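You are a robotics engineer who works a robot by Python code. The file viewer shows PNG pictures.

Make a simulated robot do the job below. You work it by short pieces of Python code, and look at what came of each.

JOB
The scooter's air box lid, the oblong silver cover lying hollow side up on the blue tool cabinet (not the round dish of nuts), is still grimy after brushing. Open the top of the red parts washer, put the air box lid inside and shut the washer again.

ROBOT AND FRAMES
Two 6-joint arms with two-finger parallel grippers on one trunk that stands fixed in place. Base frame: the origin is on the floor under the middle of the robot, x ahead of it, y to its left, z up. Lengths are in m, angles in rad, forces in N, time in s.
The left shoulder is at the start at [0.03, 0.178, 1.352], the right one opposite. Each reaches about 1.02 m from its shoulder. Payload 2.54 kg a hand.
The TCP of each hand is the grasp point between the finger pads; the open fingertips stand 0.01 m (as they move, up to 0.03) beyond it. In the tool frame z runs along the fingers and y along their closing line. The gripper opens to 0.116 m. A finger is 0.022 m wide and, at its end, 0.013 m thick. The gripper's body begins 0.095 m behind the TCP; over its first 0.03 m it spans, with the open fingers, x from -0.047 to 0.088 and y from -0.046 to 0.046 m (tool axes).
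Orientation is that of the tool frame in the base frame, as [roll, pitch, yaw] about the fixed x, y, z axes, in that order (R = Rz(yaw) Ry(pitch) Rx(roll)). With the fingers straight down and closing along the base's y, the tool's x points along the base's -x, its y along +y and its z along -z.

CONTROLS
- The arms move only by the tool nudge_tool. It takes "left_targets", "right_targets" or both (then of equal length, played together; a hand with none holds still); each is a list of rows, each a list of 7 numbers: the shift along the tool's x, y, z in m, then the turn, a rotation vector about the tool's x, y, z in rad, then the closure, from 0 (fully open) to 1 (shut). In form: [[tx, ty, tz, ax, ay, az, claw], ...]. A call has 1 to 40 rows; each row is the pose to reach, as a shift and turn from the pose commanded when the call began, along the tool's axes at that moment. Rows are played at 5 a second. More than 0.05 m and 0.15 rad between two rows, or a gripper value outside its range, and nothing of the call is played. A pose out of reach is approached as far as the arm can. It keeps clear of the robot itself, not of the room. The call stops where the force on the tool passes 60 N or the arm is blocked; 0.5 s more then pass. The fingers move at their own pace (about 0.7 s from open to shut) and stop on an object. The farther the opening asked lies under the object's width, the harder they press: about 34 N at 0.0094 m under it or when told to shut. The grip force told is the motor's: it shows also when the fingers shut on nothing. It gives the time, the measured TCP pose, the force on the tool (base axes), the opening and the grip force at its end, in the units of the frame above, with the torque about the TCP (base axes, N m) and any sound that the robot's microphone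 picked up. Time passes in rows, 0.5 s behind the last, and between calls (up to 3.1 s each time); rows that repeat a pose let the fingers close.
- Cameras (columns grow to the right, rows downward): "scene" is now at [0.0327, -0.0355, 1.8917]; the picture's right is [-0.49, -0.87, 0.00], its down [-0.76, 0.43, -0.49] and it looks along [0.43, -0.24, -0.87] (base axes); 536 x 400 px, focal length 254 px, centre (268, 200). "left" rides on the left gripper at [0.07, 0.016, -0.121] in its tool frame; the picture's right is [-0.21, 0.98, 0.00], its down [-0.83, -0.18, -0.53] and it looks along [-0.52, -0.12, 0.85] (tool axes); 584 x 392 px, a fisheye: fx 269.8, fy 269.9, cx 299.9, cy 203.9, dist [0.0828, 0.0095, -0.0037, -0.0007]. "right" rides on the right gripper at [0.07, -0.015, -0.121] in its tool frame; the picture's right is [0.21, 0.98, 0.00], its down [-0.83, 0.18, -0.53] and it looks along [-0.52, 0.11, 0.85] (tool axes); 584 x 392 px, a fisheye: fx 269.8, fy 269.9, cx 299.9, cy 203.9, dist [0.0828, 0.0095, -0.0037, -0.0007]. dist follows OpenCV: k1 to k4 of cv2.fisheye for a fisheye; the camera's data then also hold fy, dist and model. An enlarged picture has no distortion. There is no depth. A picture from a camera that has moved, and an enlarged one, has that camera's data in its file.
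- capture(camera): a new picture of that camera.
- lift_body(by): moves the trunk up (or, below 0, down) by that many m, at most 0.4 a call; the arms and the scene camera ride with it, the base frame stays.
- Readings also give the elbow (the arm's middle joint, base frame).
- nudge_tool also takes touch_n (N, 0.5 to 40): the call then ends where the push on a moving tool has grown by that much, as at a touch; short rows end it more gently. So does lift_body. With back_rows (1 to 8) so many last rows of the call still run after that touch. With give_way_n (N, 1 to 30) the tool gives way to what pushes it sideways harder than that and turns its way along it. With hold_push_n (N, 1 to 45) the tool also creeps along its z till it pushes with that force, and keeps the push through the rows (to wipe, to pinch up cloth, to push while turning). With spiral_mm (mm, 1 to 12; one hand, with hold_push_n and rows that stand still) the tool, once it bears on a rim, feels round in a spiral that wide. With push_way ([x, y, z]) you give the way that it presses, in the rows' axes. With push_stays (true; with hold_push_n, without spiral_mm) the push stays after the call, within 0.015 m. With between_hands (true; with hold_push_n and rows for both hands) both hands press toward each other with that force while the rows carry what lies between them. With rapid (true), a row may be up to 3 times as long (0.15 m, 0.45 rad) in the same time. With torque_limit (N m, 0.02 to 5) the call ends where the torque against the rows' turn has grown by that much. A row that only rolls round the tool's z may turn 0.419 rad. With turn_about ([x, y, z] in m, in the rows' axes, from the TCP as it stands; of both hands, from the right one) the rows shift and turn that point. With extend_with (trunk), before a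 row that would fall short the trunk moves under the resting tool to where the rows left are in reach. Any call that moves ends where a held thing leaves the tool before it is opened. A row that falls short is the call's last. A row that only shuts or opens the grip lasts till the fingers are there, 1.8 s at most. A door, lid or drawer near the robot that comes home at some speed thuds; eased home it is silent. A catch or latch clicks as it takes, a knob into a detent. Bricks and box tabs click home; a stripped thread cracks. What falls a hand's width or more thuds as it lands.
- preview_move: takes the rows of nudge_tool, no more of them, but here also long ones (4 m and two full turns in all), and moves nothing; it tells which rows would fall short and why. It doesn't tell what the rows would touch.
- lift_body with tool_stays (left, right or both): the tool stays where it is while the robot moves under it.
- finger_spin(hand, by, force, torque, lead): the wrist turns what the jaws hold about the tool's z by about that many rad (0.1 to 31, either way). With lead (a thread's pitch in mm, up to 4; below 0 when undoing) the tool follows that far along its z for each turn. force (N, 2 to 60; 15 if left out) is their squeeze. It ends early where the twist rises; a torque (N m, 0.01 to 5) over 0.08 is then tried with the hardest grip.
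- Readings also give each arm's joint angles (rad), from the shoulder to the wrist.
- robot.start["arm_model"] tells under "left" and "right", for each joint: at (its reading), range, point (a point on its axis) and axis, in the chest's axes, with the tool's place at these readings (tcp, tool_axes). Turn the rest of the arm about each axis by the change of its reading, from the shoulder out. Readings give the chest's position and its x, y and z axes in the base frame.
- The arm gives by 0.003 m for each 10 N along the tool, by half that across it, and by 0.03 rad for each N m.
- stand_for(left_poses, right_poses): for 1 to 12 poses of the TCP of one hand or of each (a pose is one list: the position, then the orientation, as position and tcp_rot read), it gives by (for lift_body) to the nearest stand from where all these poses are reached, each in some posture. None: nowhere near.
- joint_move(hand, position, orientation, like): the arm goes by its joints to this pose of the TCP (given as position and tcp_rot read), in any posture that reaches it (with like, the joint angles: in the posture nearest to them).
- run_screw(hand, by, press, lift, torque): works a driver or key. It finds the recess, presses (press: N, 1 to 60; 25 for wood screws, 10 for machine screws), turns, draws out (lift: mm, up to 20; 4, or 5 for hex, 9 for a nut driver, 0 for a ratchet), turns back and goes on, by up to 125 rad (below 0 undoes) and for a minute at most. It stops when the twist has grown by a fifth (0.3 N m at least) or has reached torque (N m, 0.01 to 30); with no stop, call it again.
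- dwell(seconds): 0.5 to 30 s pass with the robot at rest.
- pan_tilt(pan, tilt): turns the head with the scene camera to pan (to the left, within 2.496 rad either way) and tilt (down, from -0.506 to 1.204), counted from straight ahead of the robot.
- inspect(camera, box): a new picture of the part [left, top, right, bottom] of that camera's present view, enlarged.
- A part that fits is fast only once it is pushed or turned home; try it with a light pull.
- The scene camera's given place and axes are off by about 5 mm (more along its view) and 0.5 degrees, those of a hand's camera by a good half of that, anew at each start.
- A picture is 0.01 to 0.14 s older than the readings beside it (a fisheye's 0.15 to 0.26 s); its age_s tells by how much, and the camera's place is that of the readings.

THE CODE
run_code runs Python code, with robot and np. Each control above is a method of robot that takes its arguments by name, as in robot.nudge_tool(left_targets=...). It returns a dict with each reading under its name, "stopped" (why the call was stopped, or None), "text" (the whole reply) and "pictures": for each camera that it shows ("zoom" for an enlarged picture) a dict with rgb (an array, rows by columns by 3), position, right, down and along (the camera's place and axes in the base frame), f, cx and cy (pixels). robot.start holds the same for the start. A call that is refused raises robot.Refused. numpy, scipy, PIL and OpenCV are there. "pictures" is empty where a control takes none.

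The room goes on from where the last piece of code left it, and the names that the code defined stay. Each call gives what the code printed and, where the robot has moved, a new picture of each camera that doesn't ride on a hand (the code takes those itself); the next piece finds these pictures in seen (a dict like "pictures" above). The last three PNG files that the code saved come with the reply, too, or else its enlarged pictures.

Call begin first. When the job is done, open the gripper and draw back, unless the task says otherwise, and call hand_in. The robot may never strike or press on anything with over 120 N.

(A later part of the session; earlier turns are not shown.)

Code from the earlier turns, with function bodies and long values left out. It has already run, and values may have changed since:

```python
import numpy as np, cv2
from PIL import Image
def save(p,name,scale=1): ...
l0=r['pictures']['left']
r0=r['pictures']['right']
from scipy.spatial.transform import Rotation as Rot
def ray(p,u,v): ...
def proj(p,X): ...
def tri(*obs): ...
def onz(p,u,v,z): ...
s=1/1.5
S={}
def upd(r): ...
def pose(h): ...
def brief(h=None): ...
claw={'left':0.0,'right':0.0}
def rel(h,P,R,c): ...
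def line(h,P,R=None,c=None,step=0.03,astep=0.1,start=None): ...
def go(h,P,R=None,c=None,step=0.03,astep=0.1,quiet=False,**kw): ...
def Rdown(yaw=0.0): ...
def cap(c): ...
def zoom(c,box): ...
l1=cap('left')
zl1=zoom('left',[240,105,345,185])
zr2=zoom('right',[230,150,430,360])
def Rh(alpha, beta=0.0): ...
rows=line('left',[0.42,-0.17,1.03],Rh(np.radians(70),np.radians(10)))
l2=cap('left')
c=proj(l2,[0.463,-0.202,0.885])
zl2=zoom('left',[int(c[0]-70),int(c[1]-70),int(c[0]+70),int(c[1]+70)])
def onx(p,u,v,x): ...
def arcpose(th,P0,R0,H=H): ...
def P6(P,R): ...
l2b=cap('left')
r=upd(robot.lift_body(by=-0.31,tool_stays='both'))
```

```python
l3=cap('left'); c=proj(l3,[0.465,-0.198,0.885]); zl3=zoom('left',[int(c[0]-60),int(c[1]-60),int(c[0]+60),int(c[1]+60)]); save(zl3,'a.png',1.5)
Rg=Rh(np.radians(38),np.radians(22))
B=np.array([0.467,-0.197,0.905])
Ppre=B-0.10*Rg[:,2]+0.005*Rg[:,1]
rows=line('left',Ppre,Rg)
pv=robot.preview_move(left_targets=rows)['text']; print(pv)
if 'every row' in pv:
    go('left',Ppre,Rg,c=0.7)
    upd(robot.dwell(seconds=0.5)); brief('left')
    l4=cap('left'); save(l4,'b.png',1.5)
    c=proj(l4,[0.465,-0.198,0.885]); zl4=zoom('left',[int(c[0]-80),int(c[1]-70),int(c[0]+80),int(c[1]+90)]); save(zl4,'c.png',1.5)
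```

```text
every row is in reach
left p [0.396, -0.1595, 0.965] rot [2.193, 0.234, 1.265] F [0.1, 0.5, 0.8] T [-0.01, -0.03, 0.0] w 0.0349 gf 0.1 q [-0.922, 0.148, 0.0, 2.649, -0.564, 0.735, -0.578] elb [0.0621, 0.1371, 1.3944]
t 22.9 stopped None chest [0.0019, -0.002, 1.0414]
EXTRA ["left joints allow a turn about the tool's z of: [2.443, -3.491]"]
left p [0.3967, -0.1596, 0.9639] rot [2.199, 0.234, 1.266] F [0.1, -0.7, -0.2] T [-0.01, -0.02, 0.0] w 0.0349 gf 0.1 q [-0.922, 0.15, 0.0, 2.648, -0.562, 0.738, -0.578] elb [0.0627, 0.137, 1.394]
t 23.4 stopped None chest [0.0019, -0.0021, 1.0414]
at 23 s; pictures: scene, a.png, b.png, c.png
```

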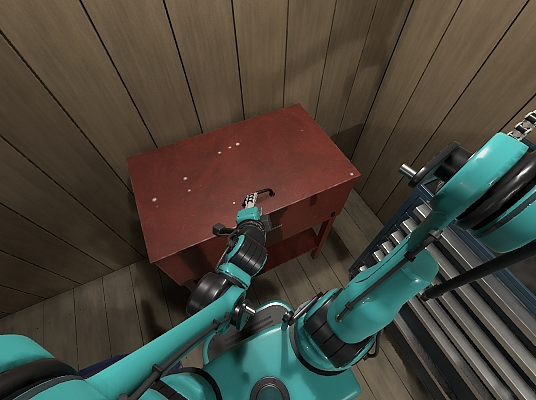

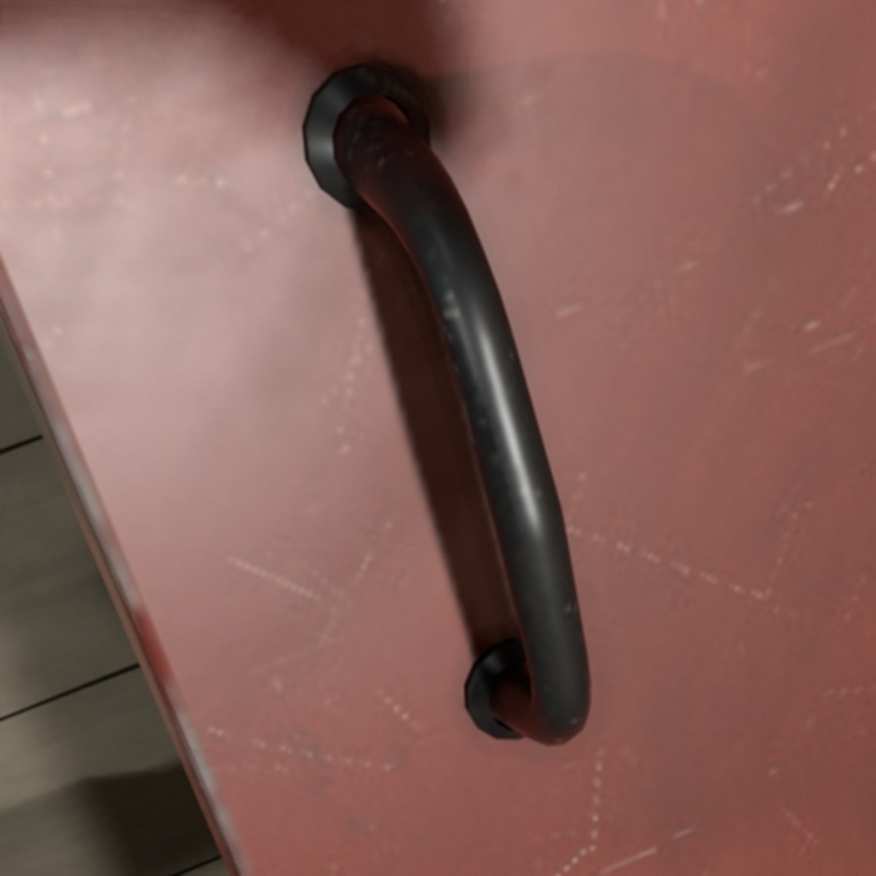

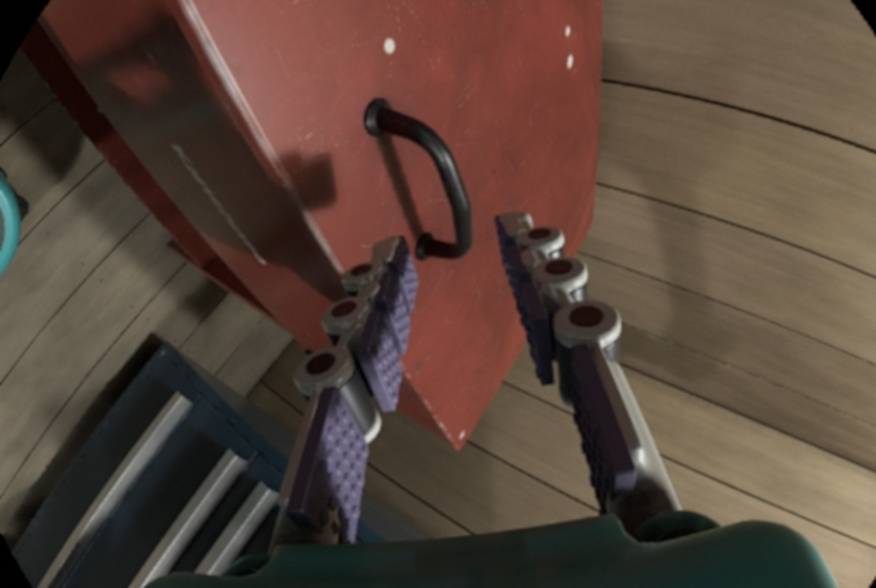

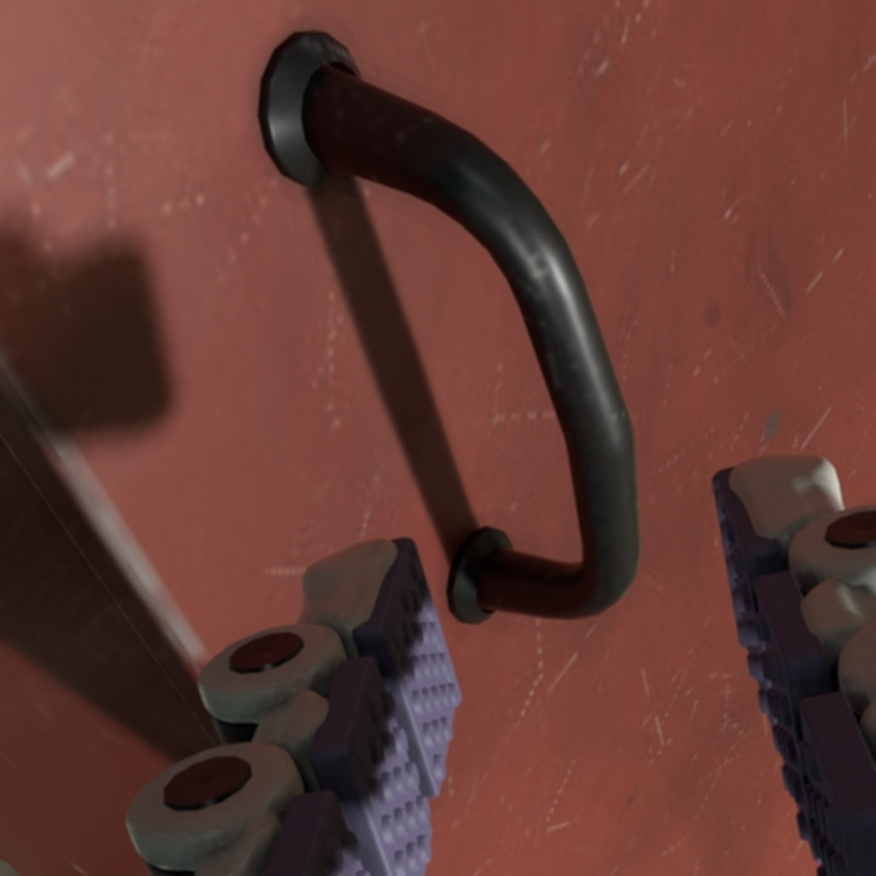

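```python
print('footL',tri((zl2,404*s,122*s),(zl3,366*s,137*s),(zl4,310*s,108*s)))
print('footR',tri((zl2,470*s,646*s),(zl3,505*s,690*s),(zl4,482*s,575*s)))
print('chip',tri((zl2,476*s,292*s),(zl3,450*s,305*s),(zl4,538*s,264*s)))
print('scr',tri((zl2,307*s,546*s),(zl3,315*s,597*s),(zl1,291*s,300*s)))
print('spot',tri((l2,457.5*s,56*s),(l4,389.5*s,46*s)))
# bar axis: intersect planes
def plane(p,a,b):
    o,d1=ray(p,a[0]*s,a[1]*s);_,d2=ray(p,b[0]*s,b[1]*s);n=np.cross(d1,d2);n/=np.linalg.norm(n);return n,n@o
pl=[plane(zl2,(512,400),(524,520)),plane(zl3,(505,420),(540,540)),plane(zl4,(582,375),(603,460)),plane(zl1,(340,538),(500,503))]
for sel in ([0,1,2],[0,2],[1,2],[0,1,2,3]):
    y=-0.197
    A=np.array([[pl[i][0][0],pl[i][0][2]] for i in sel]);b=np.array([pl[i][1]-pl[i][0][1]*y for i in sel])
    x=np.linalg.lstsq(A,b,rcond=None)[0];print(sel,x,A@x-b)
p0,R0=pose('left')
def intool(p,u,v,axis,val,h='left'):
    p0,R0=pose(h);o,d=ray(p,u,v);o=R0.T@(o-p0);d=R0.T@d
    return (o+d*(val-o[axis])/d[axis]).round(4)
for nm,(u,v) in dict(lowtip=(412,540),lowouter=(303,572),uptip=(714,472),upouter=(832,460),knuckle_out=(199,688),knuckle2=(128,820),pad_end=(382,643)).items():
    print(nm,intool(zl4,u*s,v*s,0,0.011))
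print('far tip',intool(zl4,461*s,698*s,0,-0.011))
```

```text
footL (array([ 0.4692, -0.1456,  0.8716]), [0.0007, 0.0012, 0.0005])
footR (array([ 0.4667, -0.2447,  0.8752]), [0.0006, 0.001, 0.0009])
chip (array([ 0.4653, -0.1617,  0.9124]), [0.0004, 0.001, 0.0007])
scr (array([ 0.4358, -0.2154,  0.8687]), [0.0021, 0.0021, 0.0041])
spot (array([ 0.4932, -0.1156,  0.8714]), [0.0003, 0.0003])
[0, 1, 2] [0.4691907  0.91286404] [-5.77611245e-04  5.05111690e-04  8.55896305e-05]
[0, 2] [0.46824871 0.9138195 ] [-2.22044605e-16  0.00000000e+00]
[1, 2] [0.46982909 0.912409  ] [-1.11022302e-16  0.00000000e+00]
[0, 1, 2, 3] [0.46669147 0.91429862] [0.00131475 0.00256846 0.00067941 0.00446641]
lowtip [ 0.011  -0.018   0.0337]
lowouter [ 0.011  -0.0317  0.0306]
uptip [0.011  0.0204 0.0352]
upouter [0.011  0.0341 0.031 ]
knuckle_out [ 0.011  -0.0387  0.0033]
knuckle2 [ 0.011  -0.0395 -0.0217]
pad_end [ 0.011  -0.0185  0.0053]
far tip [-0.011  -0.0173  0.0315]
at 23 s; pictures: none, as the robot has not moved
```

```python
Rg=Rh(np.radians(35),np.radians(27))
B=np.array([0.468,-0.195,0.912])
Pg=B-0.013*Rg[:,2]
go('left',Pg-0.05*Rg[:,2],Rg,c=0.74,step=0.015,astep=0.05)
l5=cap('left'); save(l5,'a.png',1.5)
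c=proj(l5,B); zl5=zoom('left',[int(c[0]-80),int(c[1]-80),int(c[0]+80),int(c[1]+80)]); 
im=zl5['rgb'].copy()
for dy in np.linspace(-0.03,0.03,7):
    u,v=proj(zl5,B+[0,dy,0]); cv2.circle(im,(int(u),int(v)),2,(0,255,0),-1)
Image.fromarray(im).resize((876,876)).save('b.png')
```

```text
left p [0.4221, -0.167, 0.9459] rot [2.126, 0.264, 1.173] F [-0.3, 0.2, -0.9] T [-0.01, 0.02, -0.02] w 0.0296 gf 0.1 q [-0.827, 0.309, 0.0, 2.812, -0.422, 0.588, -0.766] elb [0.1007, 0.0996, 1.3826]
t 24.5 stopped None chest [0.002, -0.0022, 1.0414]
EXTRA ["left joints allow a turn about the tool's z of: [2.269, -3.665]"]
at 25 s; pictures: scene, a.png, b.png
```

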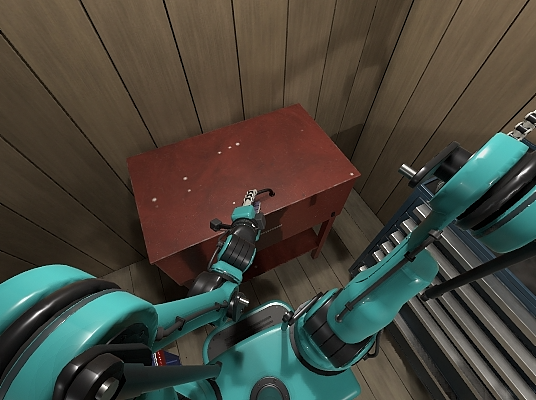

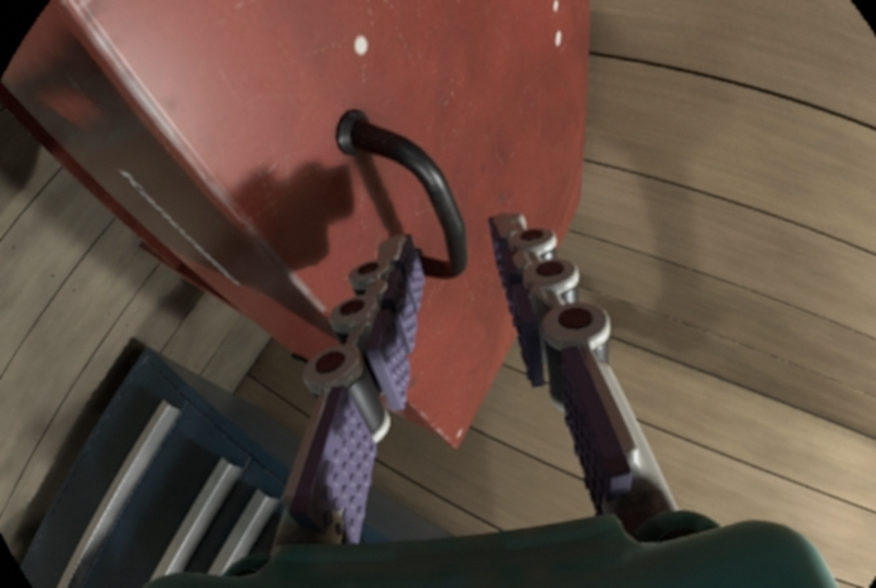

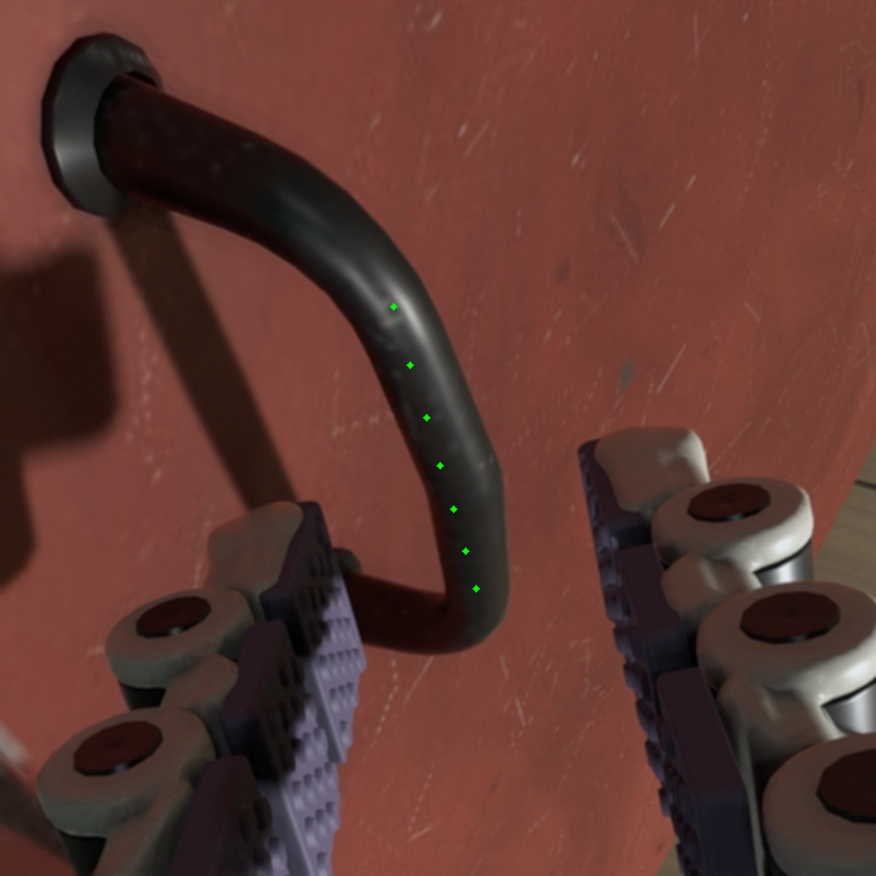

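```python
Pg=B-0.012*Rg[:,2]+0.001*Rg[:,1]
go('left',Pg,Rg,step=0.005,touch_n=5)
l6=cap('left'); save(l6,'a.png',1.5)
c=proj(l6,B); zl6=zoom('left',[int(c[0]-90),int(c[1]-90),int(c[0]+90),int(c[1]+90)]); save(zl6,'b.png',1.5)
```

```text
left p [0.4599, -0.1884, 0.9188] rot [2.126, 0.264, 1.173] F [-0.3, 0.5, -0.1] T [0.01, 0.03, 0.05] w 0.0296 gf 0.1 q [-0.792, 0.478, 0.0, 2.855, -0.375, 0.576, -0.822] elb [0.1451, 0.0651, 1.3566]
t 27.2 stopped None chest [0.0024, -0.0024, 1.0414]
EXTRA ["left joints allow a turn about the tool's z of: [2.094, -3.84]"]
at 27 s; pictures: scene, a.png, b.png
```

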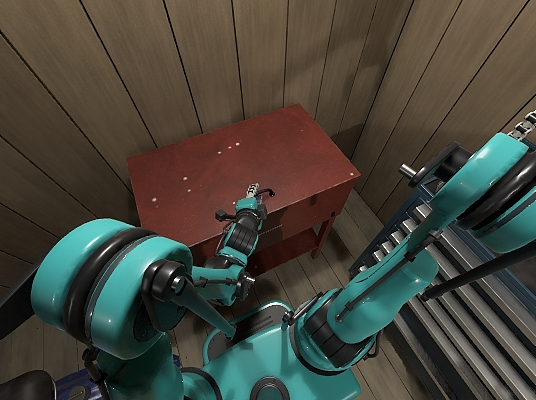

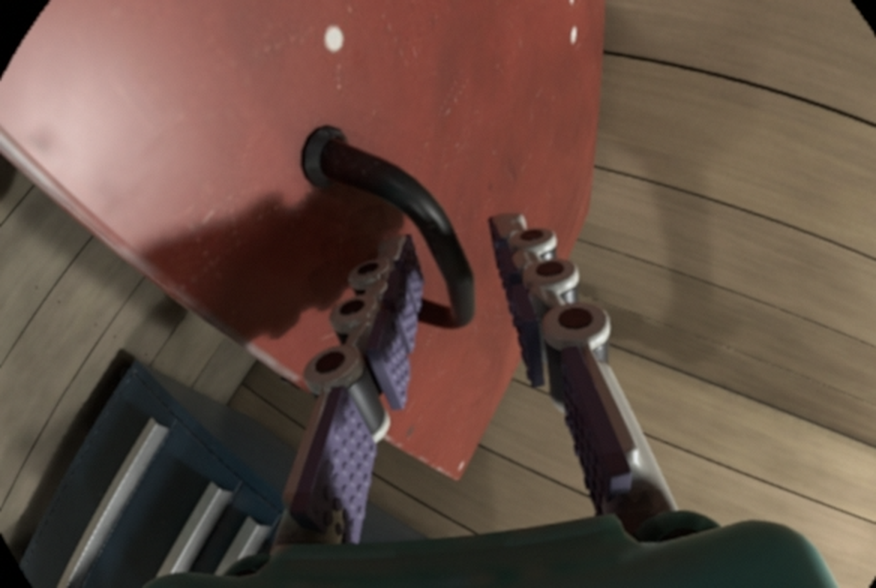

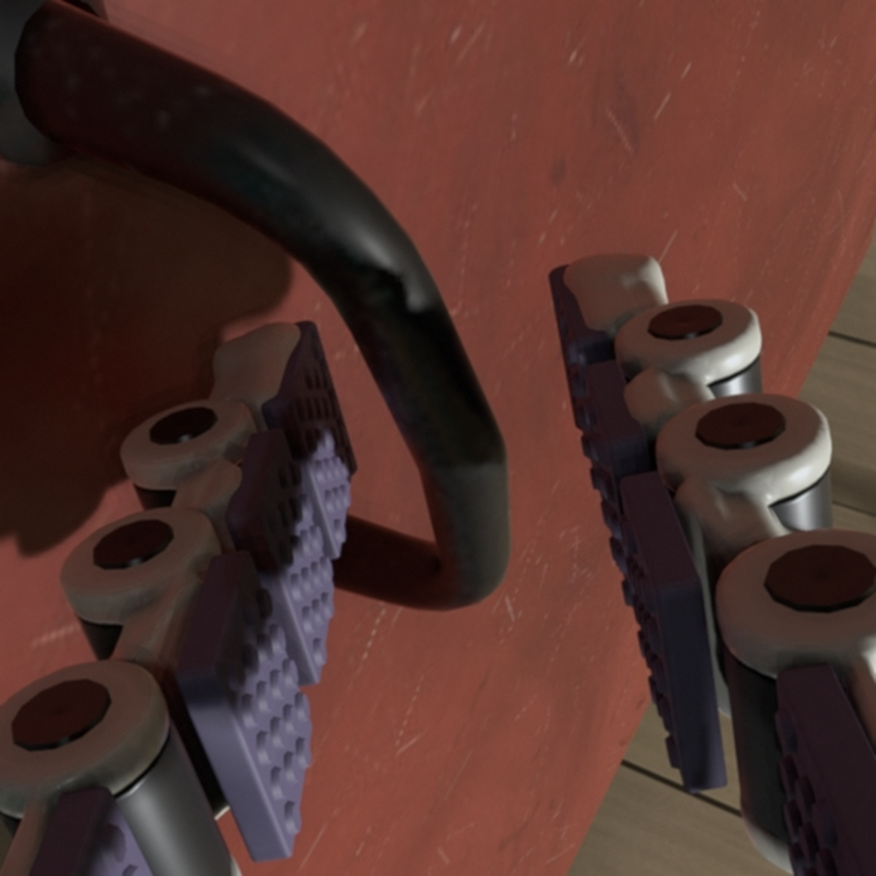

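```python
def grip(h,c,n=3):
    claw[h]=c
    r=upd(robot.nudge_tool(**{h+'_targets':[[0,0,0,0,0,0,c]]*n})); brief(h); return r
grip('left',1.0)
l7=cap('left'); save(l7,'a.png',1.5)
H=np.array([0.858,0,0.864])
G0=pose('left')
def arcrows(t0,t1,dt=2.0,H_=None):
    Hh=H if H_ is None else H_
    p0,R0=pose('left'); n=int(np.ceil(abs(t1-t0)/dt))
    return [[float(x) for x in rel('left',*arcpose(np.radians((t1-t0)*i/n),p0,R0,Hh),1.0)] for i in range(1,n+1)]
print(robot.preview_move(left_targets=arcrows(0,60,2))['text'])
```

```text
left p [0.4599, -0.1889, 0.9188] rot [2.126, 0.274, 1.179] F [-2.1, -1.0, -0.5] T [-0.36, 0.08, 0.26] w 0.0117 gf 33.9 q [-0.794, 0.482, 0.0, 2.857, -0.382, 0.574, -0.803] elb [0.1446, 0.061, 1.3573]
t 28.3 stopped None chest [0.0021, -0.0026, 1.0414]
left hand would fall short: row 26, 27, 28, 29, 30 (row 26: the arm is stretched; short by 0.005 m and 0.017 rad; the last pose is in reach with the trunk moved by 0.2 m; with extend_with the robot looks for a place from which the rows are in reach)
at 28 s; pictures: scene, a.png
```

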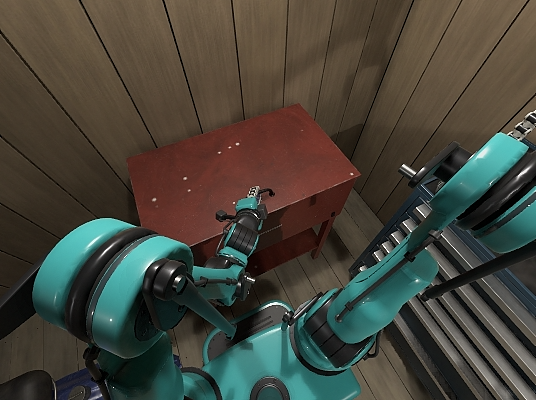

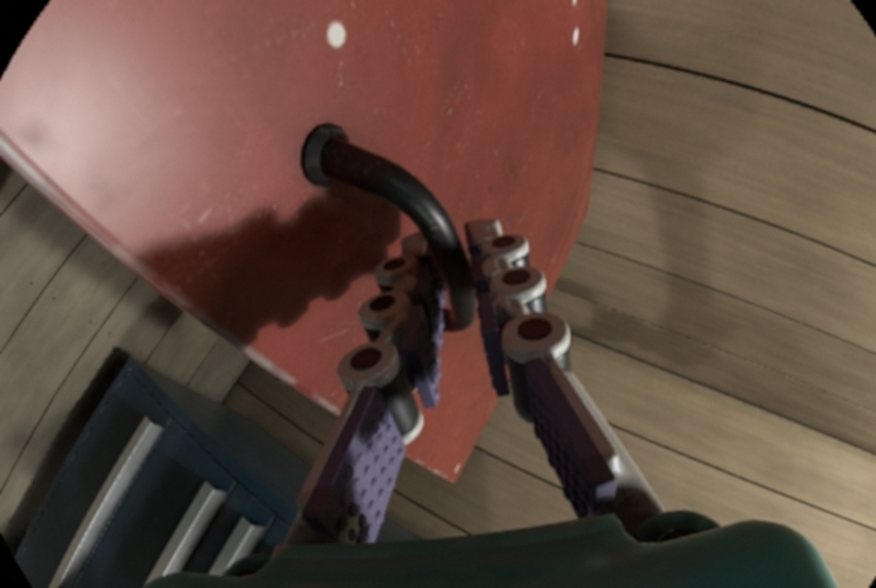

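```python
theta=0.0
def arc(to,dt=1.5,**kw):
    global theta
    rows=arcrows(theta,to,dt)
    r=upd(robot.nudge_tool(left_targets=rows+[rows[-1]]*2,**kw)); theta=to
    p,R=pose('left'); th=Rot.from_matrix(R@G0[1].T).as_rotvec()
    t=np.radians(theta); n=np.array([np.sin(t),0,np.cos(t)]); e=np.array([-np.cos(t),0,np.sin(t)]); F=np.array(S['left_ft_force'])
    brief('left'); print('theta',theta,'rot',np.degrees(th).round(1),'Fn',round(F@n,1),'Fe',round(F@e,1))
    extra=[l for l in r['text'].split('\n') if not any(l.startswith(x) for x in('left_','right_','time','trunk','chest','head','left joints'))]
    if extra: print('EXTRA',extra)
    return r
arc(3,0.75)
arc(8,1.0)
l8=cap('left'); save(l8,'a.png',1.5)
```

```text
left p [0.4631, -0.1898, 0.9386] rot [2.175, 0.296, 1.196] F [-1.8, -1.1, -1.5] T [-0.4, 0.05, 0.32] w 0.0117 gf 33.9 q [-0.775, 0.379, 0.0, 2.728, -0.298, 0.602, -0.857] elb [0.1242, 0.0843, 1.3723]
t 29.7 stopped None chest [0.0022, -0.0025, 1.0414]
theta 3 rot [-0.2  3.   0.2] Fn -1.6 Fe 1.7
left p [0.4709, -0.19, 0.9724] rot [2.261, 0.328, 1.224] F [-1.1, 1.6, -3.8] T [-0.41, 0.07, 0.35] w 0.0117 gf 33.9 q [-0.738, 0.248, 0.0, 2.517, -0.171, 0.656, -0.941] elb [0.0949, 0.1218, 1.3869]
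t 31.1 stopped None chest [0.0022, -0.002, 1.0414]
theta 8 rot [-0.2  8.   0.3] Fn -3.9 Fe 0.6
at 31 s; pictures: scene, a.png
```

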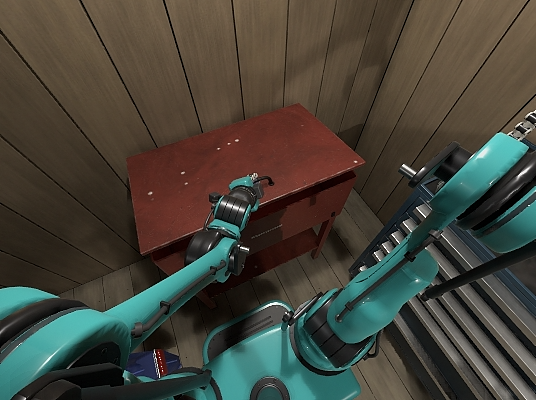

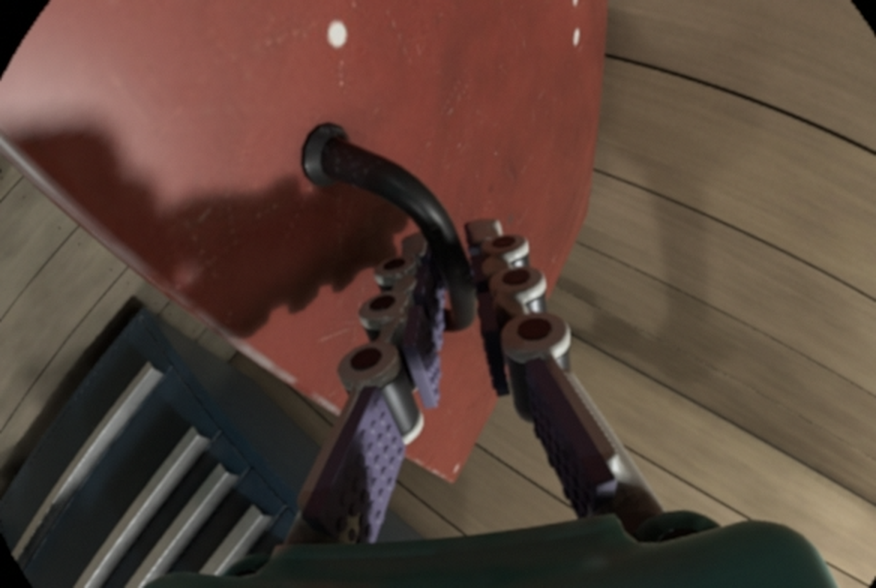

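```python
arc(20,1.5)
if np.linalg.norm(S['left_ft_force'])<15: arc(34,1.5)
l8=cap('left'); save(l8,'a.png',1.5)
```

```text
left p [0.5033, -0.189, 1.0498] rot [2.474, 0.386, 1.302] F [4.0, 5.1, -6.2] T [-0.4, -0.02, 0.32] w 0.0117 gf 33.4 q [-0.641, 0.129, 0.0, 2.094, 0.068, 0.813, -1.091] elb [0.0658, 0.1489, 1.3978]
t 33.2 stopped None chest [0.003, -0.0006, 1.043]
theta 20 rot [ 0.1 19.9  0.5] Fn -4.5 Fe -5.9
left p [0.5589, -0.1902, 1.1276] rot [2.73, 0.432, 1.406] F [6.5, 8.7, -10.4] T [-0.21, -0.04, 0.49] w 0.0117 gf 33.6 q [-0.525, 0.258, 0.0, 1.724, 0.257, 1.031, -1.19] elb [0.1076, 0.1334, 1.3883]
t 35.7 stopped None chest [0.0038, -0.0032, 1.0432]
theta 34 rot [ 0.5 33.6  0.7] Fn -5.0 Fe -11.2
at 36 s; pictures: scene, a.png
```

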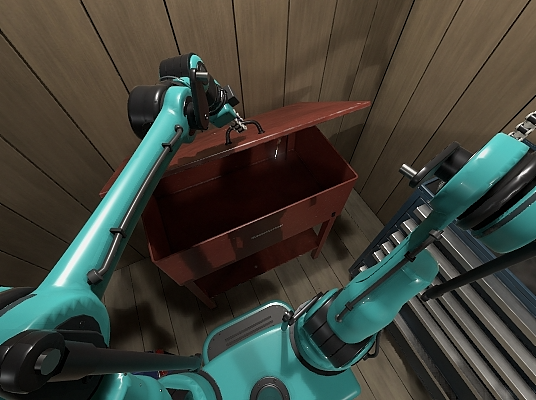

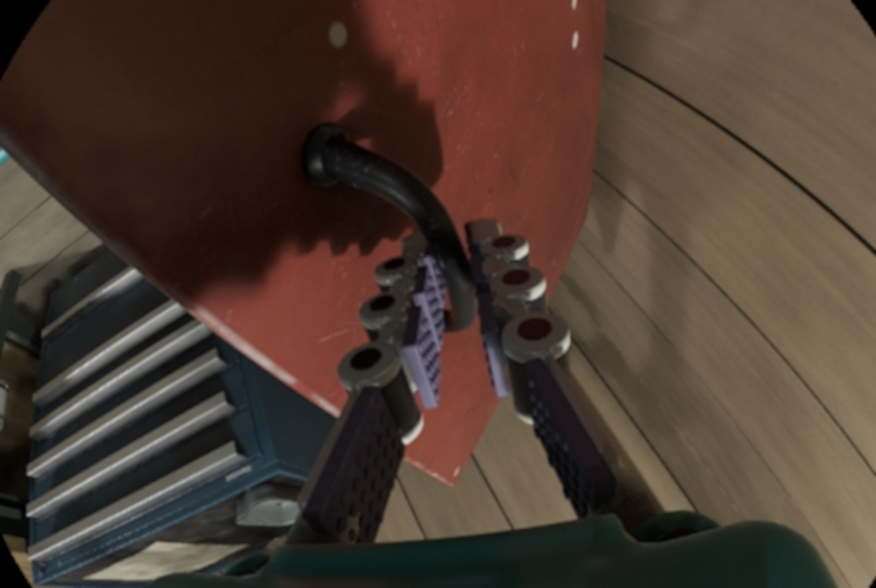

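```python
def relieve(k=0.00022):
    p,R=pose('left'); t=np.radians(theta); n=np.array([np.sin(t),0,np.cos(t)]); F=np.array(S['left_ft_force']); F=F-(F@n)*n
    d=R.T@(k*F); row=[*map(float,d),0,0,0,1.0]
    upd(robot.nudge_tool(left_targets=[row]*3)); brief('left')
relieve()
H=np.array([0.860,0,0.859])
zs1=zoom('scene',[130,90,380,300]); 
def bright(p,name,g=0.55,scale=1.8):
    im=(255*(np.asarray(p['rgb'])/255.)**g).astype(np.uint8); Image.fromarray(im).resize((int(im.shape[1]*scale),int(im.shape[0]*scale)),Image.LANCZOS).save(name)
bright(zs1,'a.png')
```

```text
left p [0.5593, -0.1902, 1.1281] rot [2.732, 0.435, 1.41] F [0.5, 4.5, -4.6] T [-0.15, -0.01, 0.57] w 0.0117 gf 33.8 q [-0.522, 0.264, 0.0, 1.723, 0.262, 1.035, -1.194] elb [0.11, 0.1291, 1.3846]
t 36.4 stopped None chest [0.0019, -0.0012, 1.043]
at 36 s; pictures: scene, a.png
```

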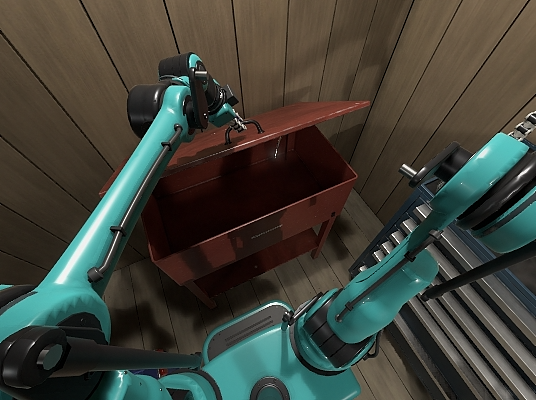

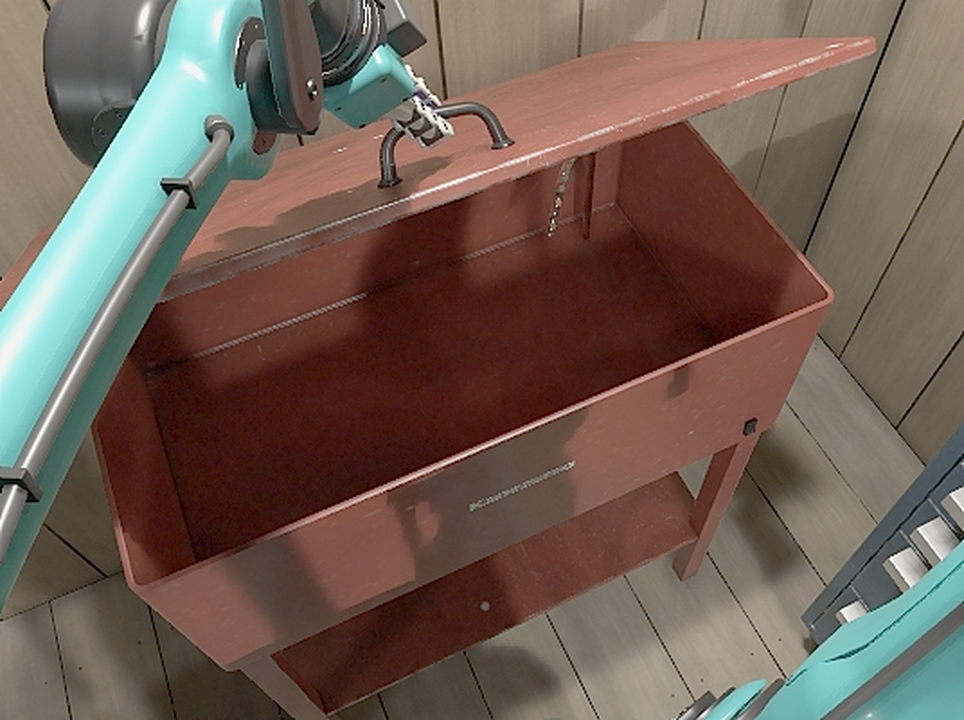

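```python
k=1/1.8
def ony(p,u,v,y):
    o,d=ray(p,u,v);return (o+d*(y-o[1])/d[1]).round(4)
print('floor BR',onx(zs1,617*k,203*k,0.85),ony(zs1,617*k,203*k,-0.57))
print('floor BL',onx(zs1,147*k,373*k,0.85),ony(zs1,147*k,373*k,0.17))
print('outer bottom FR',onx(zs1,773*k,428*k,0.405),' FL',onx(zs1,228*k,668*k,0.405))
print('rim FR',onx(zs1,832*k,297*k,0.405),' FL',onx(zs1,133*k,588*k,0.405))
r=upd(robot.lift_body(by=0.15,tool_stays='both')); brief()
print(robot.preview_move(left_targets=arcrows(theta,70,2))['text'])
```

```text
floor BR [ 0.85   -0.5835  0.5761] [ 0.8301 -0.57    0.6009]
floor BL [0.85   0.1545 0.5802] [0.9166 0.17   0.4976]
outer bottom FR [ 0.405  -0.5736  0.5747]  FL [0.405  0.1571 0.6005]
rim FR [ 0.405  -0.566   0.8619]  FL [0.405  0.1597 0.8694]
left p [0.56, -0.1891, 1.1299] rot [2.736, 0.437, 1.408] F [-0.5, 4.6, -4.6] T [-0.18, 0.07, 0.56] w 0.0117 gf 34.2 q [-0.52, 0.41, 0.0, 2.143, 0.265, 1.037, -1.196] elb [0.153, 0.1079, 1.5134]
right p [0.1673, -0.7185, 1.2022] rot [3.14, -0.001, -3.141] F [0.8, -0.6, 0.7] T [0.02, 0.04, 0.0] w 0.1157 gf 0.0 q [1.325, 0.394, 0.0, 1.775, 0.0, 1.571, -1.323] elb [0.0605, -0.3105, 1.5149]
t 39.2 stopped None chest [0.0024, -0.0007, 1.1877]
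left hand would fall short: row 13, 14, 15, 16, 17, 18 (row 13: the arm is stretched; short by 0.011 m and 0.035 rad; no clear posture reaches the last pose from here; with extend_with the robot looks for a place from which the rows are in reach)
at 39 s; pictures: scene
```

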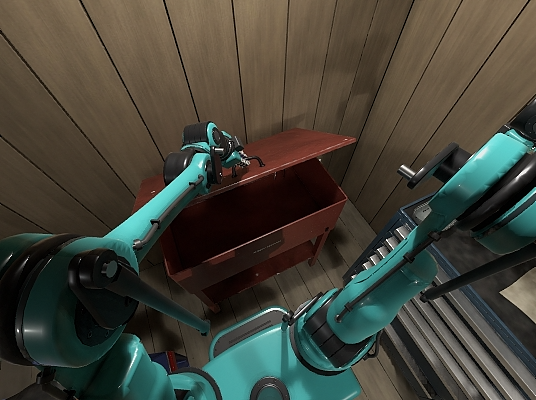

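```python
arc(44,1.5); 
if np.linalg.norm(S['left_ft_force'])>8: relieve()
arc(52,1.0)
if np.linalg.norm(S['left_ft_force'])>8: relieve()
arc(49,0.5)
upd(robot.dwell(seconds=1.0)); brief('left')
```

```text
left p [0.6108, -0.1893, 1.1765] rot [2.925, 0.451, 1.493] F [0.3, 6.4, -6.9] T [-0.16, -0.07, 0.58] w 0.0117 gf 33.3 q [-0.449, 0.536, 0.0, 1.874, 0.351, 1.204, -1.216] elb [0.1949, 0.0994, 1.4914]
t 41.1 stopped None chest [0.0032, -0.0007, 1.1872]
theta 44 rot [ 0.6 43.8  0.9] Fn -4.8 Fe -5.0
left p [0.611, -0.1893, 1.1766] rot [2.927, 0.451, 1.493] F [-1.2, 2.5, -1.9] T [-0.09, -0.03, 0.59] w 0.0117 gf 33.6 q [-0.447, 0.539, 0.0, 1.873, 0.353, 1.208, -1.218] elb [0.1936, 0.0981, 1.4938]
t 41.8 stopped None chest [0.0021, -0.0021, 1.1886]
left p [0.6579, -0.189, 1.2079] rot [3.084, 0.457, 1.564] F [-1.2, 3.3, -3.9] T [0.01, -0.03, 0.56] w 0.0117 gf 33.3 q [-0.398, 0.735, 0.0, 1.634, 0.407, 1.346, -1.215] elb [0.2495, 0.0838, 1.4512]
t 43.9 stopped None chest [0.0035, -0.0017, 1.188]
theta 52 rot [ 0.7 52.   0.9] Fn -3.3 Fe -2.3
left p [0.6421, -0.1891, 1.198] rot [3.029, 0.454, 1.538] F [1.8, 2.7, -1.2] T [0.05, -0.05, 0.6] w 0.0117 gf 34.2 q [-0.415, 0.654, 0.0, 1.723, 0.386, 1.295, -1.216] elb [0.2254, 0.0906, 1.4705]
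t 45.6 stopped None chest [0.0035, -0.0016, 1.188]
theta 49 rot [ 0.8 49.1  0.8] Fn 0.6 Fe -2.1
left p [0.6418, -0.1891, 1.1978] rot [3.03, 0.454, 1.538] F [1.4, 2.8, -1.7] T [0.01, 0.0, 0.56] w 0.0117 gf 33.7 q [-0.415, 0.653, 0.0, 1.724, 0.386, 1.295, -1.216] elb [0.2254, 0.0906, 1.4705]
t 46.6 stopped None chest [0.0035, -0.0017, 1.188]
at 47 s; pictures: scene
```

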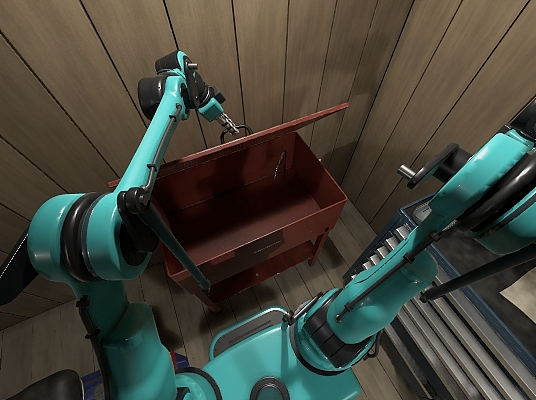

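```python
r=upd(robot.lift_body(by=0.21,tool_stays='both')); brief()
print(robot.preview_move(left_targets=arcrows(theta,70,1))['text'])
```

```text
left p [0.642, -0.1893, 1.1983] rot [3.031, 0.456, 1.539] F [-0.9, 5.1, -1.7] T [-0.05, 0.02, 0.55] w 0.0117 gf 34.2 q [-0.414, 0.909, 0.0, 2.227, 0.391, 1.297, -1.218] elb [0.2839, 0.0663, 1.6163]
right p [0.1683, -0.7188, 1.201] rot [3.14, -0.001, -3.141] F [1.5, -0.5, -0.2] T [-0.02, 0.01, 0.03] w 0.1157 gf 0.1 q [1.325, 0.675, 0.0, 2.344, 0.0, 1.571, -1.325] elb [0.0842, -0.3934, 1.6756]
t 50.2 stopped None chest [0.0035, -0.0031, 1.3998]
left hand would fall short: row 15, 16, 17, 18, 19, 20, 21 (row 15: joint 2 at its end (1 is at the shoulder); short by 0.004 m and 0.017 rad; no clear posture reaches the last pose from here; with extend_with the robot looks for a place from which the rows are in reach)
at 50 s; pictures: scene
```

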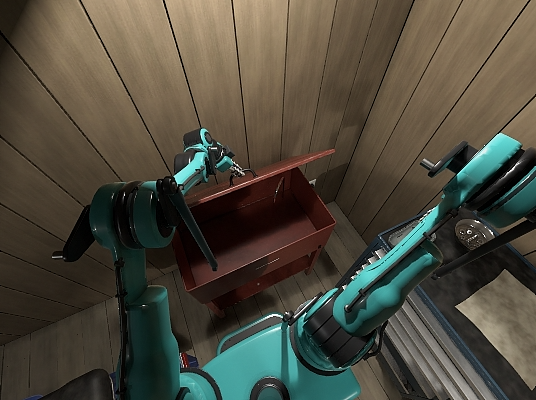

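```python
relieve()
arc(61,1.0)
relieve()
la=cap('left'); save(la,'a.png',1.5)
Gopen=pose('left')
grip('left',0.74)
upd(robot.dwell(seconds=1.0)); brief('left')
lb=cap('left'); save(lb,'b.png',1.5)
upd(robot.dwell(seconds=5.0)); brief('left')
lc=cap('left'); save(lc,'c.png',1.5)
```

```text
left p [0.642, -0.1893, 1.1983] rot [3.031, 0.456, 1.539] F [0.2, 1.4, -1.6] T [-0.05, 0.03, 0.6] w 0.0117 gf 33.9 q [-0.414, 0.908, 0.0, 2.229, 0.391, 1.297, -1.218] elb [0.2804, 0.0648, 1.6201]
t 50.8 stopped None chest [0.0042, -0.0039, 1.3992]
left p [0.7169, -0.1892, 1.2356] rot [-3.024, 0.448, 1.64] F [-2.1, 5.2, -3.2] T [0.19, 0.08, 0.59] w 0.0117 gf 34.1 q [-0.353, 1.204, 0.0, 1.784, 0.457, 1.499, -1.196] elb [0.3407, 0.0681, 1.53]
t 53.7 stopped None chest [0.0044, -0.0027, 1.3999]
theta 61 rot [ 1.  61.   0.9] Fn -3.4 Fe -1.8
left p [0.717, -0.1892, 1.2356] rot [-3.024, 0.449, 1.64] F [-0.1, 3.5, -3.0] T [0.21, 0.05, 0.61] w 0.0117 gf 33.7 q [-0.351, 1.203, 0.0, 1.785, 0.459, 1.499, -1.197] elb [0.3406, 0.0641, 1.5305]
t 54.4 stopped None chest [0.004, -0.0029, 1.4006]
left p [0.7166, -0.1896, 1.2357] rot [-3.022, 0.445, 1.64] F [-0.1, 0.4, -1.1] T [-0.01, 0.03, 0.01] w 0.0302 gf 0.1 q [-0.351, 1.206, 0.0, 1.782, 0.457, 1.501, -1.194] elb [0.3407, 0.066, 1.5255]
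t 56.2 stopped None chest [0.0036, -0.0032, 1.4006]
left p [0.7167, -0.1893, 1.2358] rot [-3.022, 0.445, 1.64] F [-0.5, 0.5, -0.3] T [-0.01, 0.0, -0.02] w 0.0302 gf 0.1 q [-0.351, 1.206, 0.0, 1.782, 0.457, 1.503, -1.194] elb [0.3374, 0.0655, 1.5282]
t 57.2 stopped None chest [0.0039, -0.0035, 1.4004]
left p [0.7167, -0.1893, 1.2358] rot [-3.022, 0.445, 1.64] F [0.9, 0.1, -0.1] T [0.02, -0.01, -0.01] w 0.0302 gf 0.1 q [-0.351, 1.206, 0.0, 1.782, 0.457, 1.503, -1.194] elb [0.3374, 0.0655, 1.5282]
t 62.2 stopped None chest [0.0039, -0.0035, 1.4004]
at 62 s; pictures: scene, a.png, b.png, c.png
```

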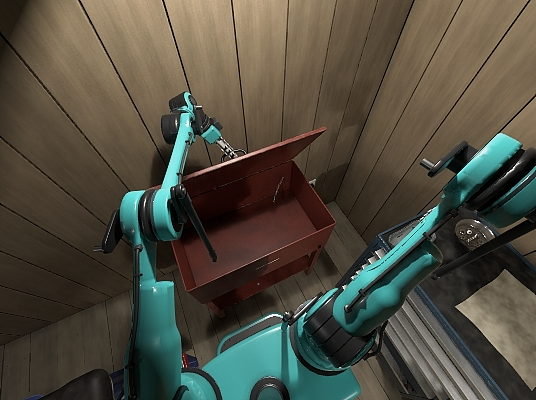

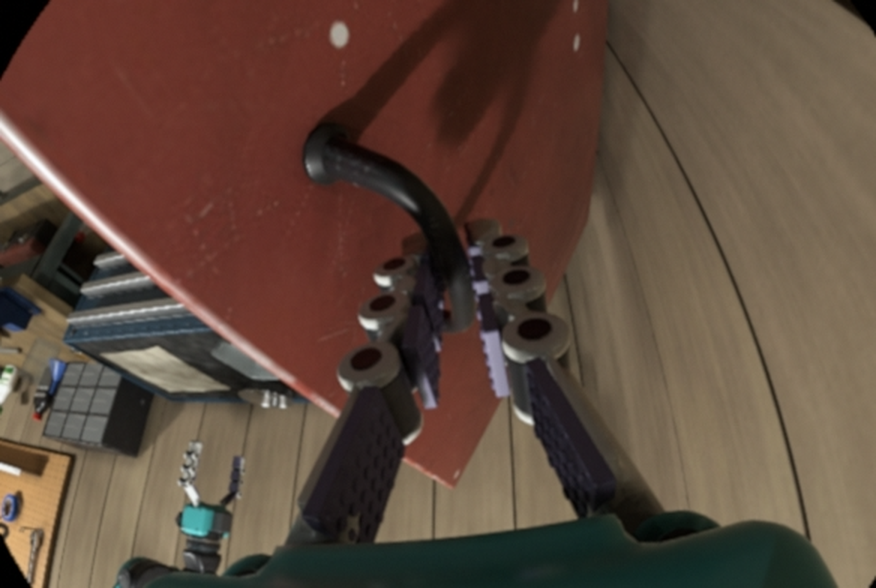

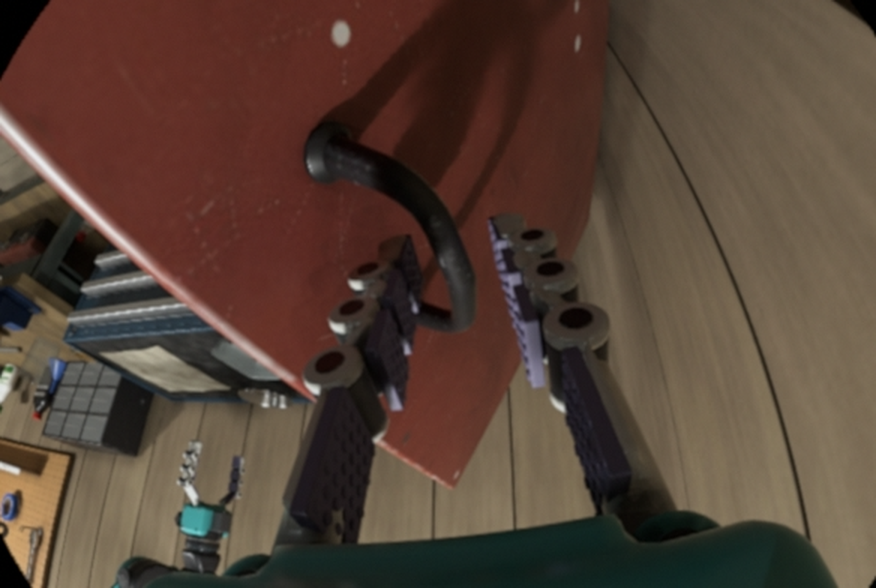

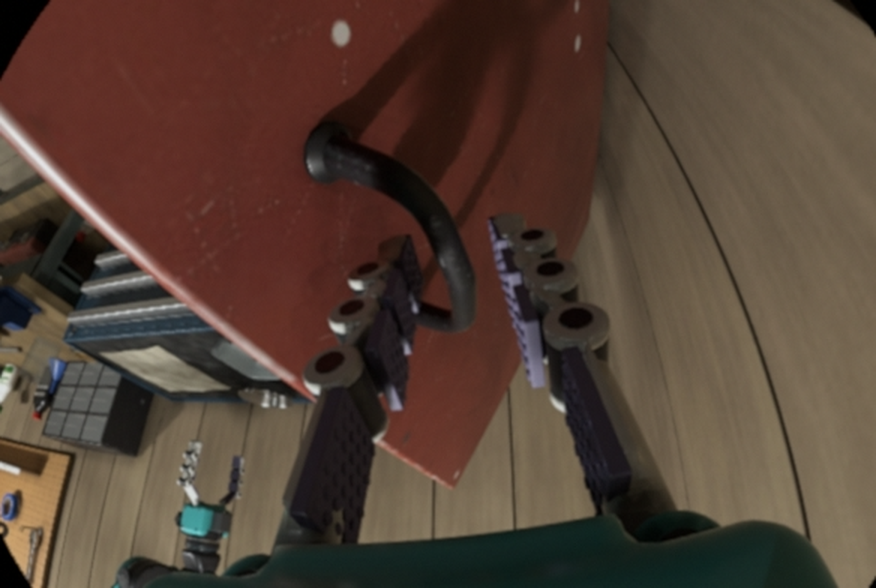

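```python
Pop,Rop=pose('left'); lid_ref=lc
Pback=Pop-0.125*Rop[:,2]
pv=robot.preview_move(left_targets=line('left',Pback,Rop,step=0.01))['text']; print(pv,Pback)
if 'every row' in pv:
    go('left',Pop-0.04*Rop[:,2],Rop,step=0.005,touch_n=4)
    go('left',Pback,Rop,step=0.012)
    save(cap('left'),'a.png',1.5)
```

```text
every row is in reach [ 0.72788366 -0.13497372  1.34782045]
left p [0.7188, -0.1722, 1.2708] rot [-3.021, 0.453, 1.625] F [-0.1, 0.0, 0.6] T [0.0, 0.01, 0.01] w 0.0302 gf 0.1 q [-0.325, 1.166, 0.0, 1.714, 0.468, 1.518, -1.232] elb [0.3381, 0.0715, 1.5407]
t 64.5 stopped None chest [0.0039, -0.0034, 1.4004]
EXTRA ["left joints allow a turn about the tool's z of: [1.745, -4.189]"]
left p [0.728, -0.1349, 1.3489] rot [-3.024, 0.444, 1.639] F [-0.9, -0.2, -0.4] T [0.01, -0.01, -0.01] w 0.0302 gf 0.1 q [-0.278, 1.117, 0.0, 1.52, 0.457, 1.532, -1.258] elb [0.3337, 0.0909, 1.5551]
t 66.6 stopped None chest [0.0038, -0.003, 1.4004]
EXTRA ["left joints allow a turn about the tool's z of: [1.745, -4.189]"]
at 67 s; pictures: scene, a.png
```

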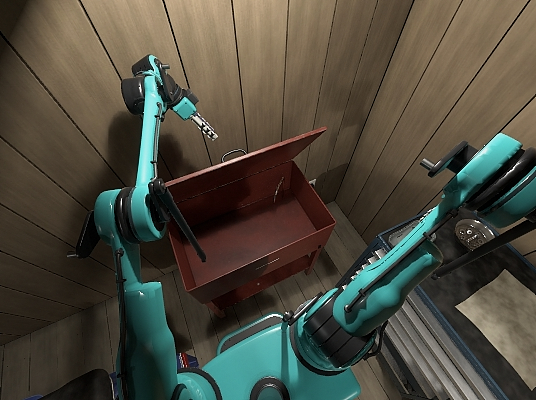

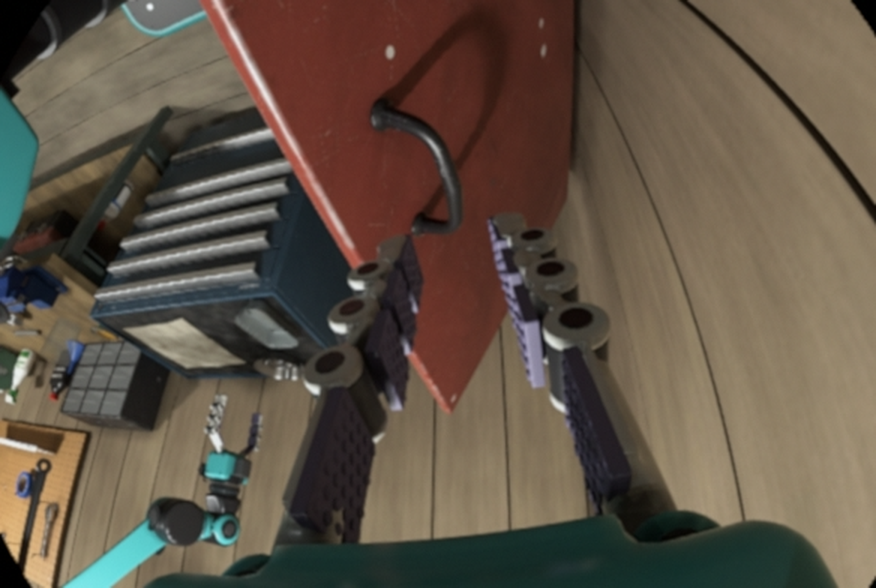

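```python
Pback,Rback=pose('left')
rows=line('left',[0.45,0.17,1.36],Rop); pv=robot.preview_move(left_targets=rows)['text']; print(pv)
if 'every row' in pv: go('left',[0.45,0.17,1.36],Rop)
Rr=Rdown(-np.pi/2); print(Rr.round(2))
rows=line('right',[0.17,-0.76,1.15],Rr); pv=robot.preview_move(right_targets=rows)['text']; print(pv)
if 'every row' in pv:
    go('right',[0.17,-0.76,1.15],Rr); upd(robot.dwell(seconds=0.5))
    r2=cap('right'); save(r2,'a.png',1.5)
    c=proj(r2,[0.165,-0.75,0.98]); zr3=zoom('right',[int(c[0]-105),max(0,int(c[1]-115)),int(c[0]+105),int(c[1]+95)]); save(zr3,'b.png',1.5)
```

```text
every row is in reach
left p [0.4493, 0.1691, 1.3598] rot [-3.024, 0.444, 1.639] F [0.2, -0.5, 1.0] T [-0.01, 0.02, 0.02] w 0.0302 gf 0.0 q [0.223, 0.195, 0.0, 2.108, 0.424, 1.751, -1.71] elb [0.0988, 0.1948, 1.7509]
t 70.6 stopped None chest [0.0029, -0.0011, 1.3995]
EXTRA ["left joints allow a turn about the tool's z of: [1.222, -4.712]"]
[[-0.  1.  0.]
 [ 1.  0.  0.]
 [ 0.  0. -1.]]
every row is in reach
right p [0.1696, -0.7613, 1.1482] rot [3.141, -0.003, 1.572] F [0.5, 0.4, -0.5] T [0.01, -0.01, -0.01] w 0.1157 gf 0.0 q [1.337, 0.864, 0.0, 2.368, 0.002, 1.571, 0.232] elb [0.0939, -0.4421, 1.6326]
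t 74.5 stopped None chest [0.0029, -0.0013, 1.3995]
EXTRA ["right joints allow a turn about the tool's z of: [2.618, -3.142]"]
at 75 s; pictures: scene, a.png, b.png
```

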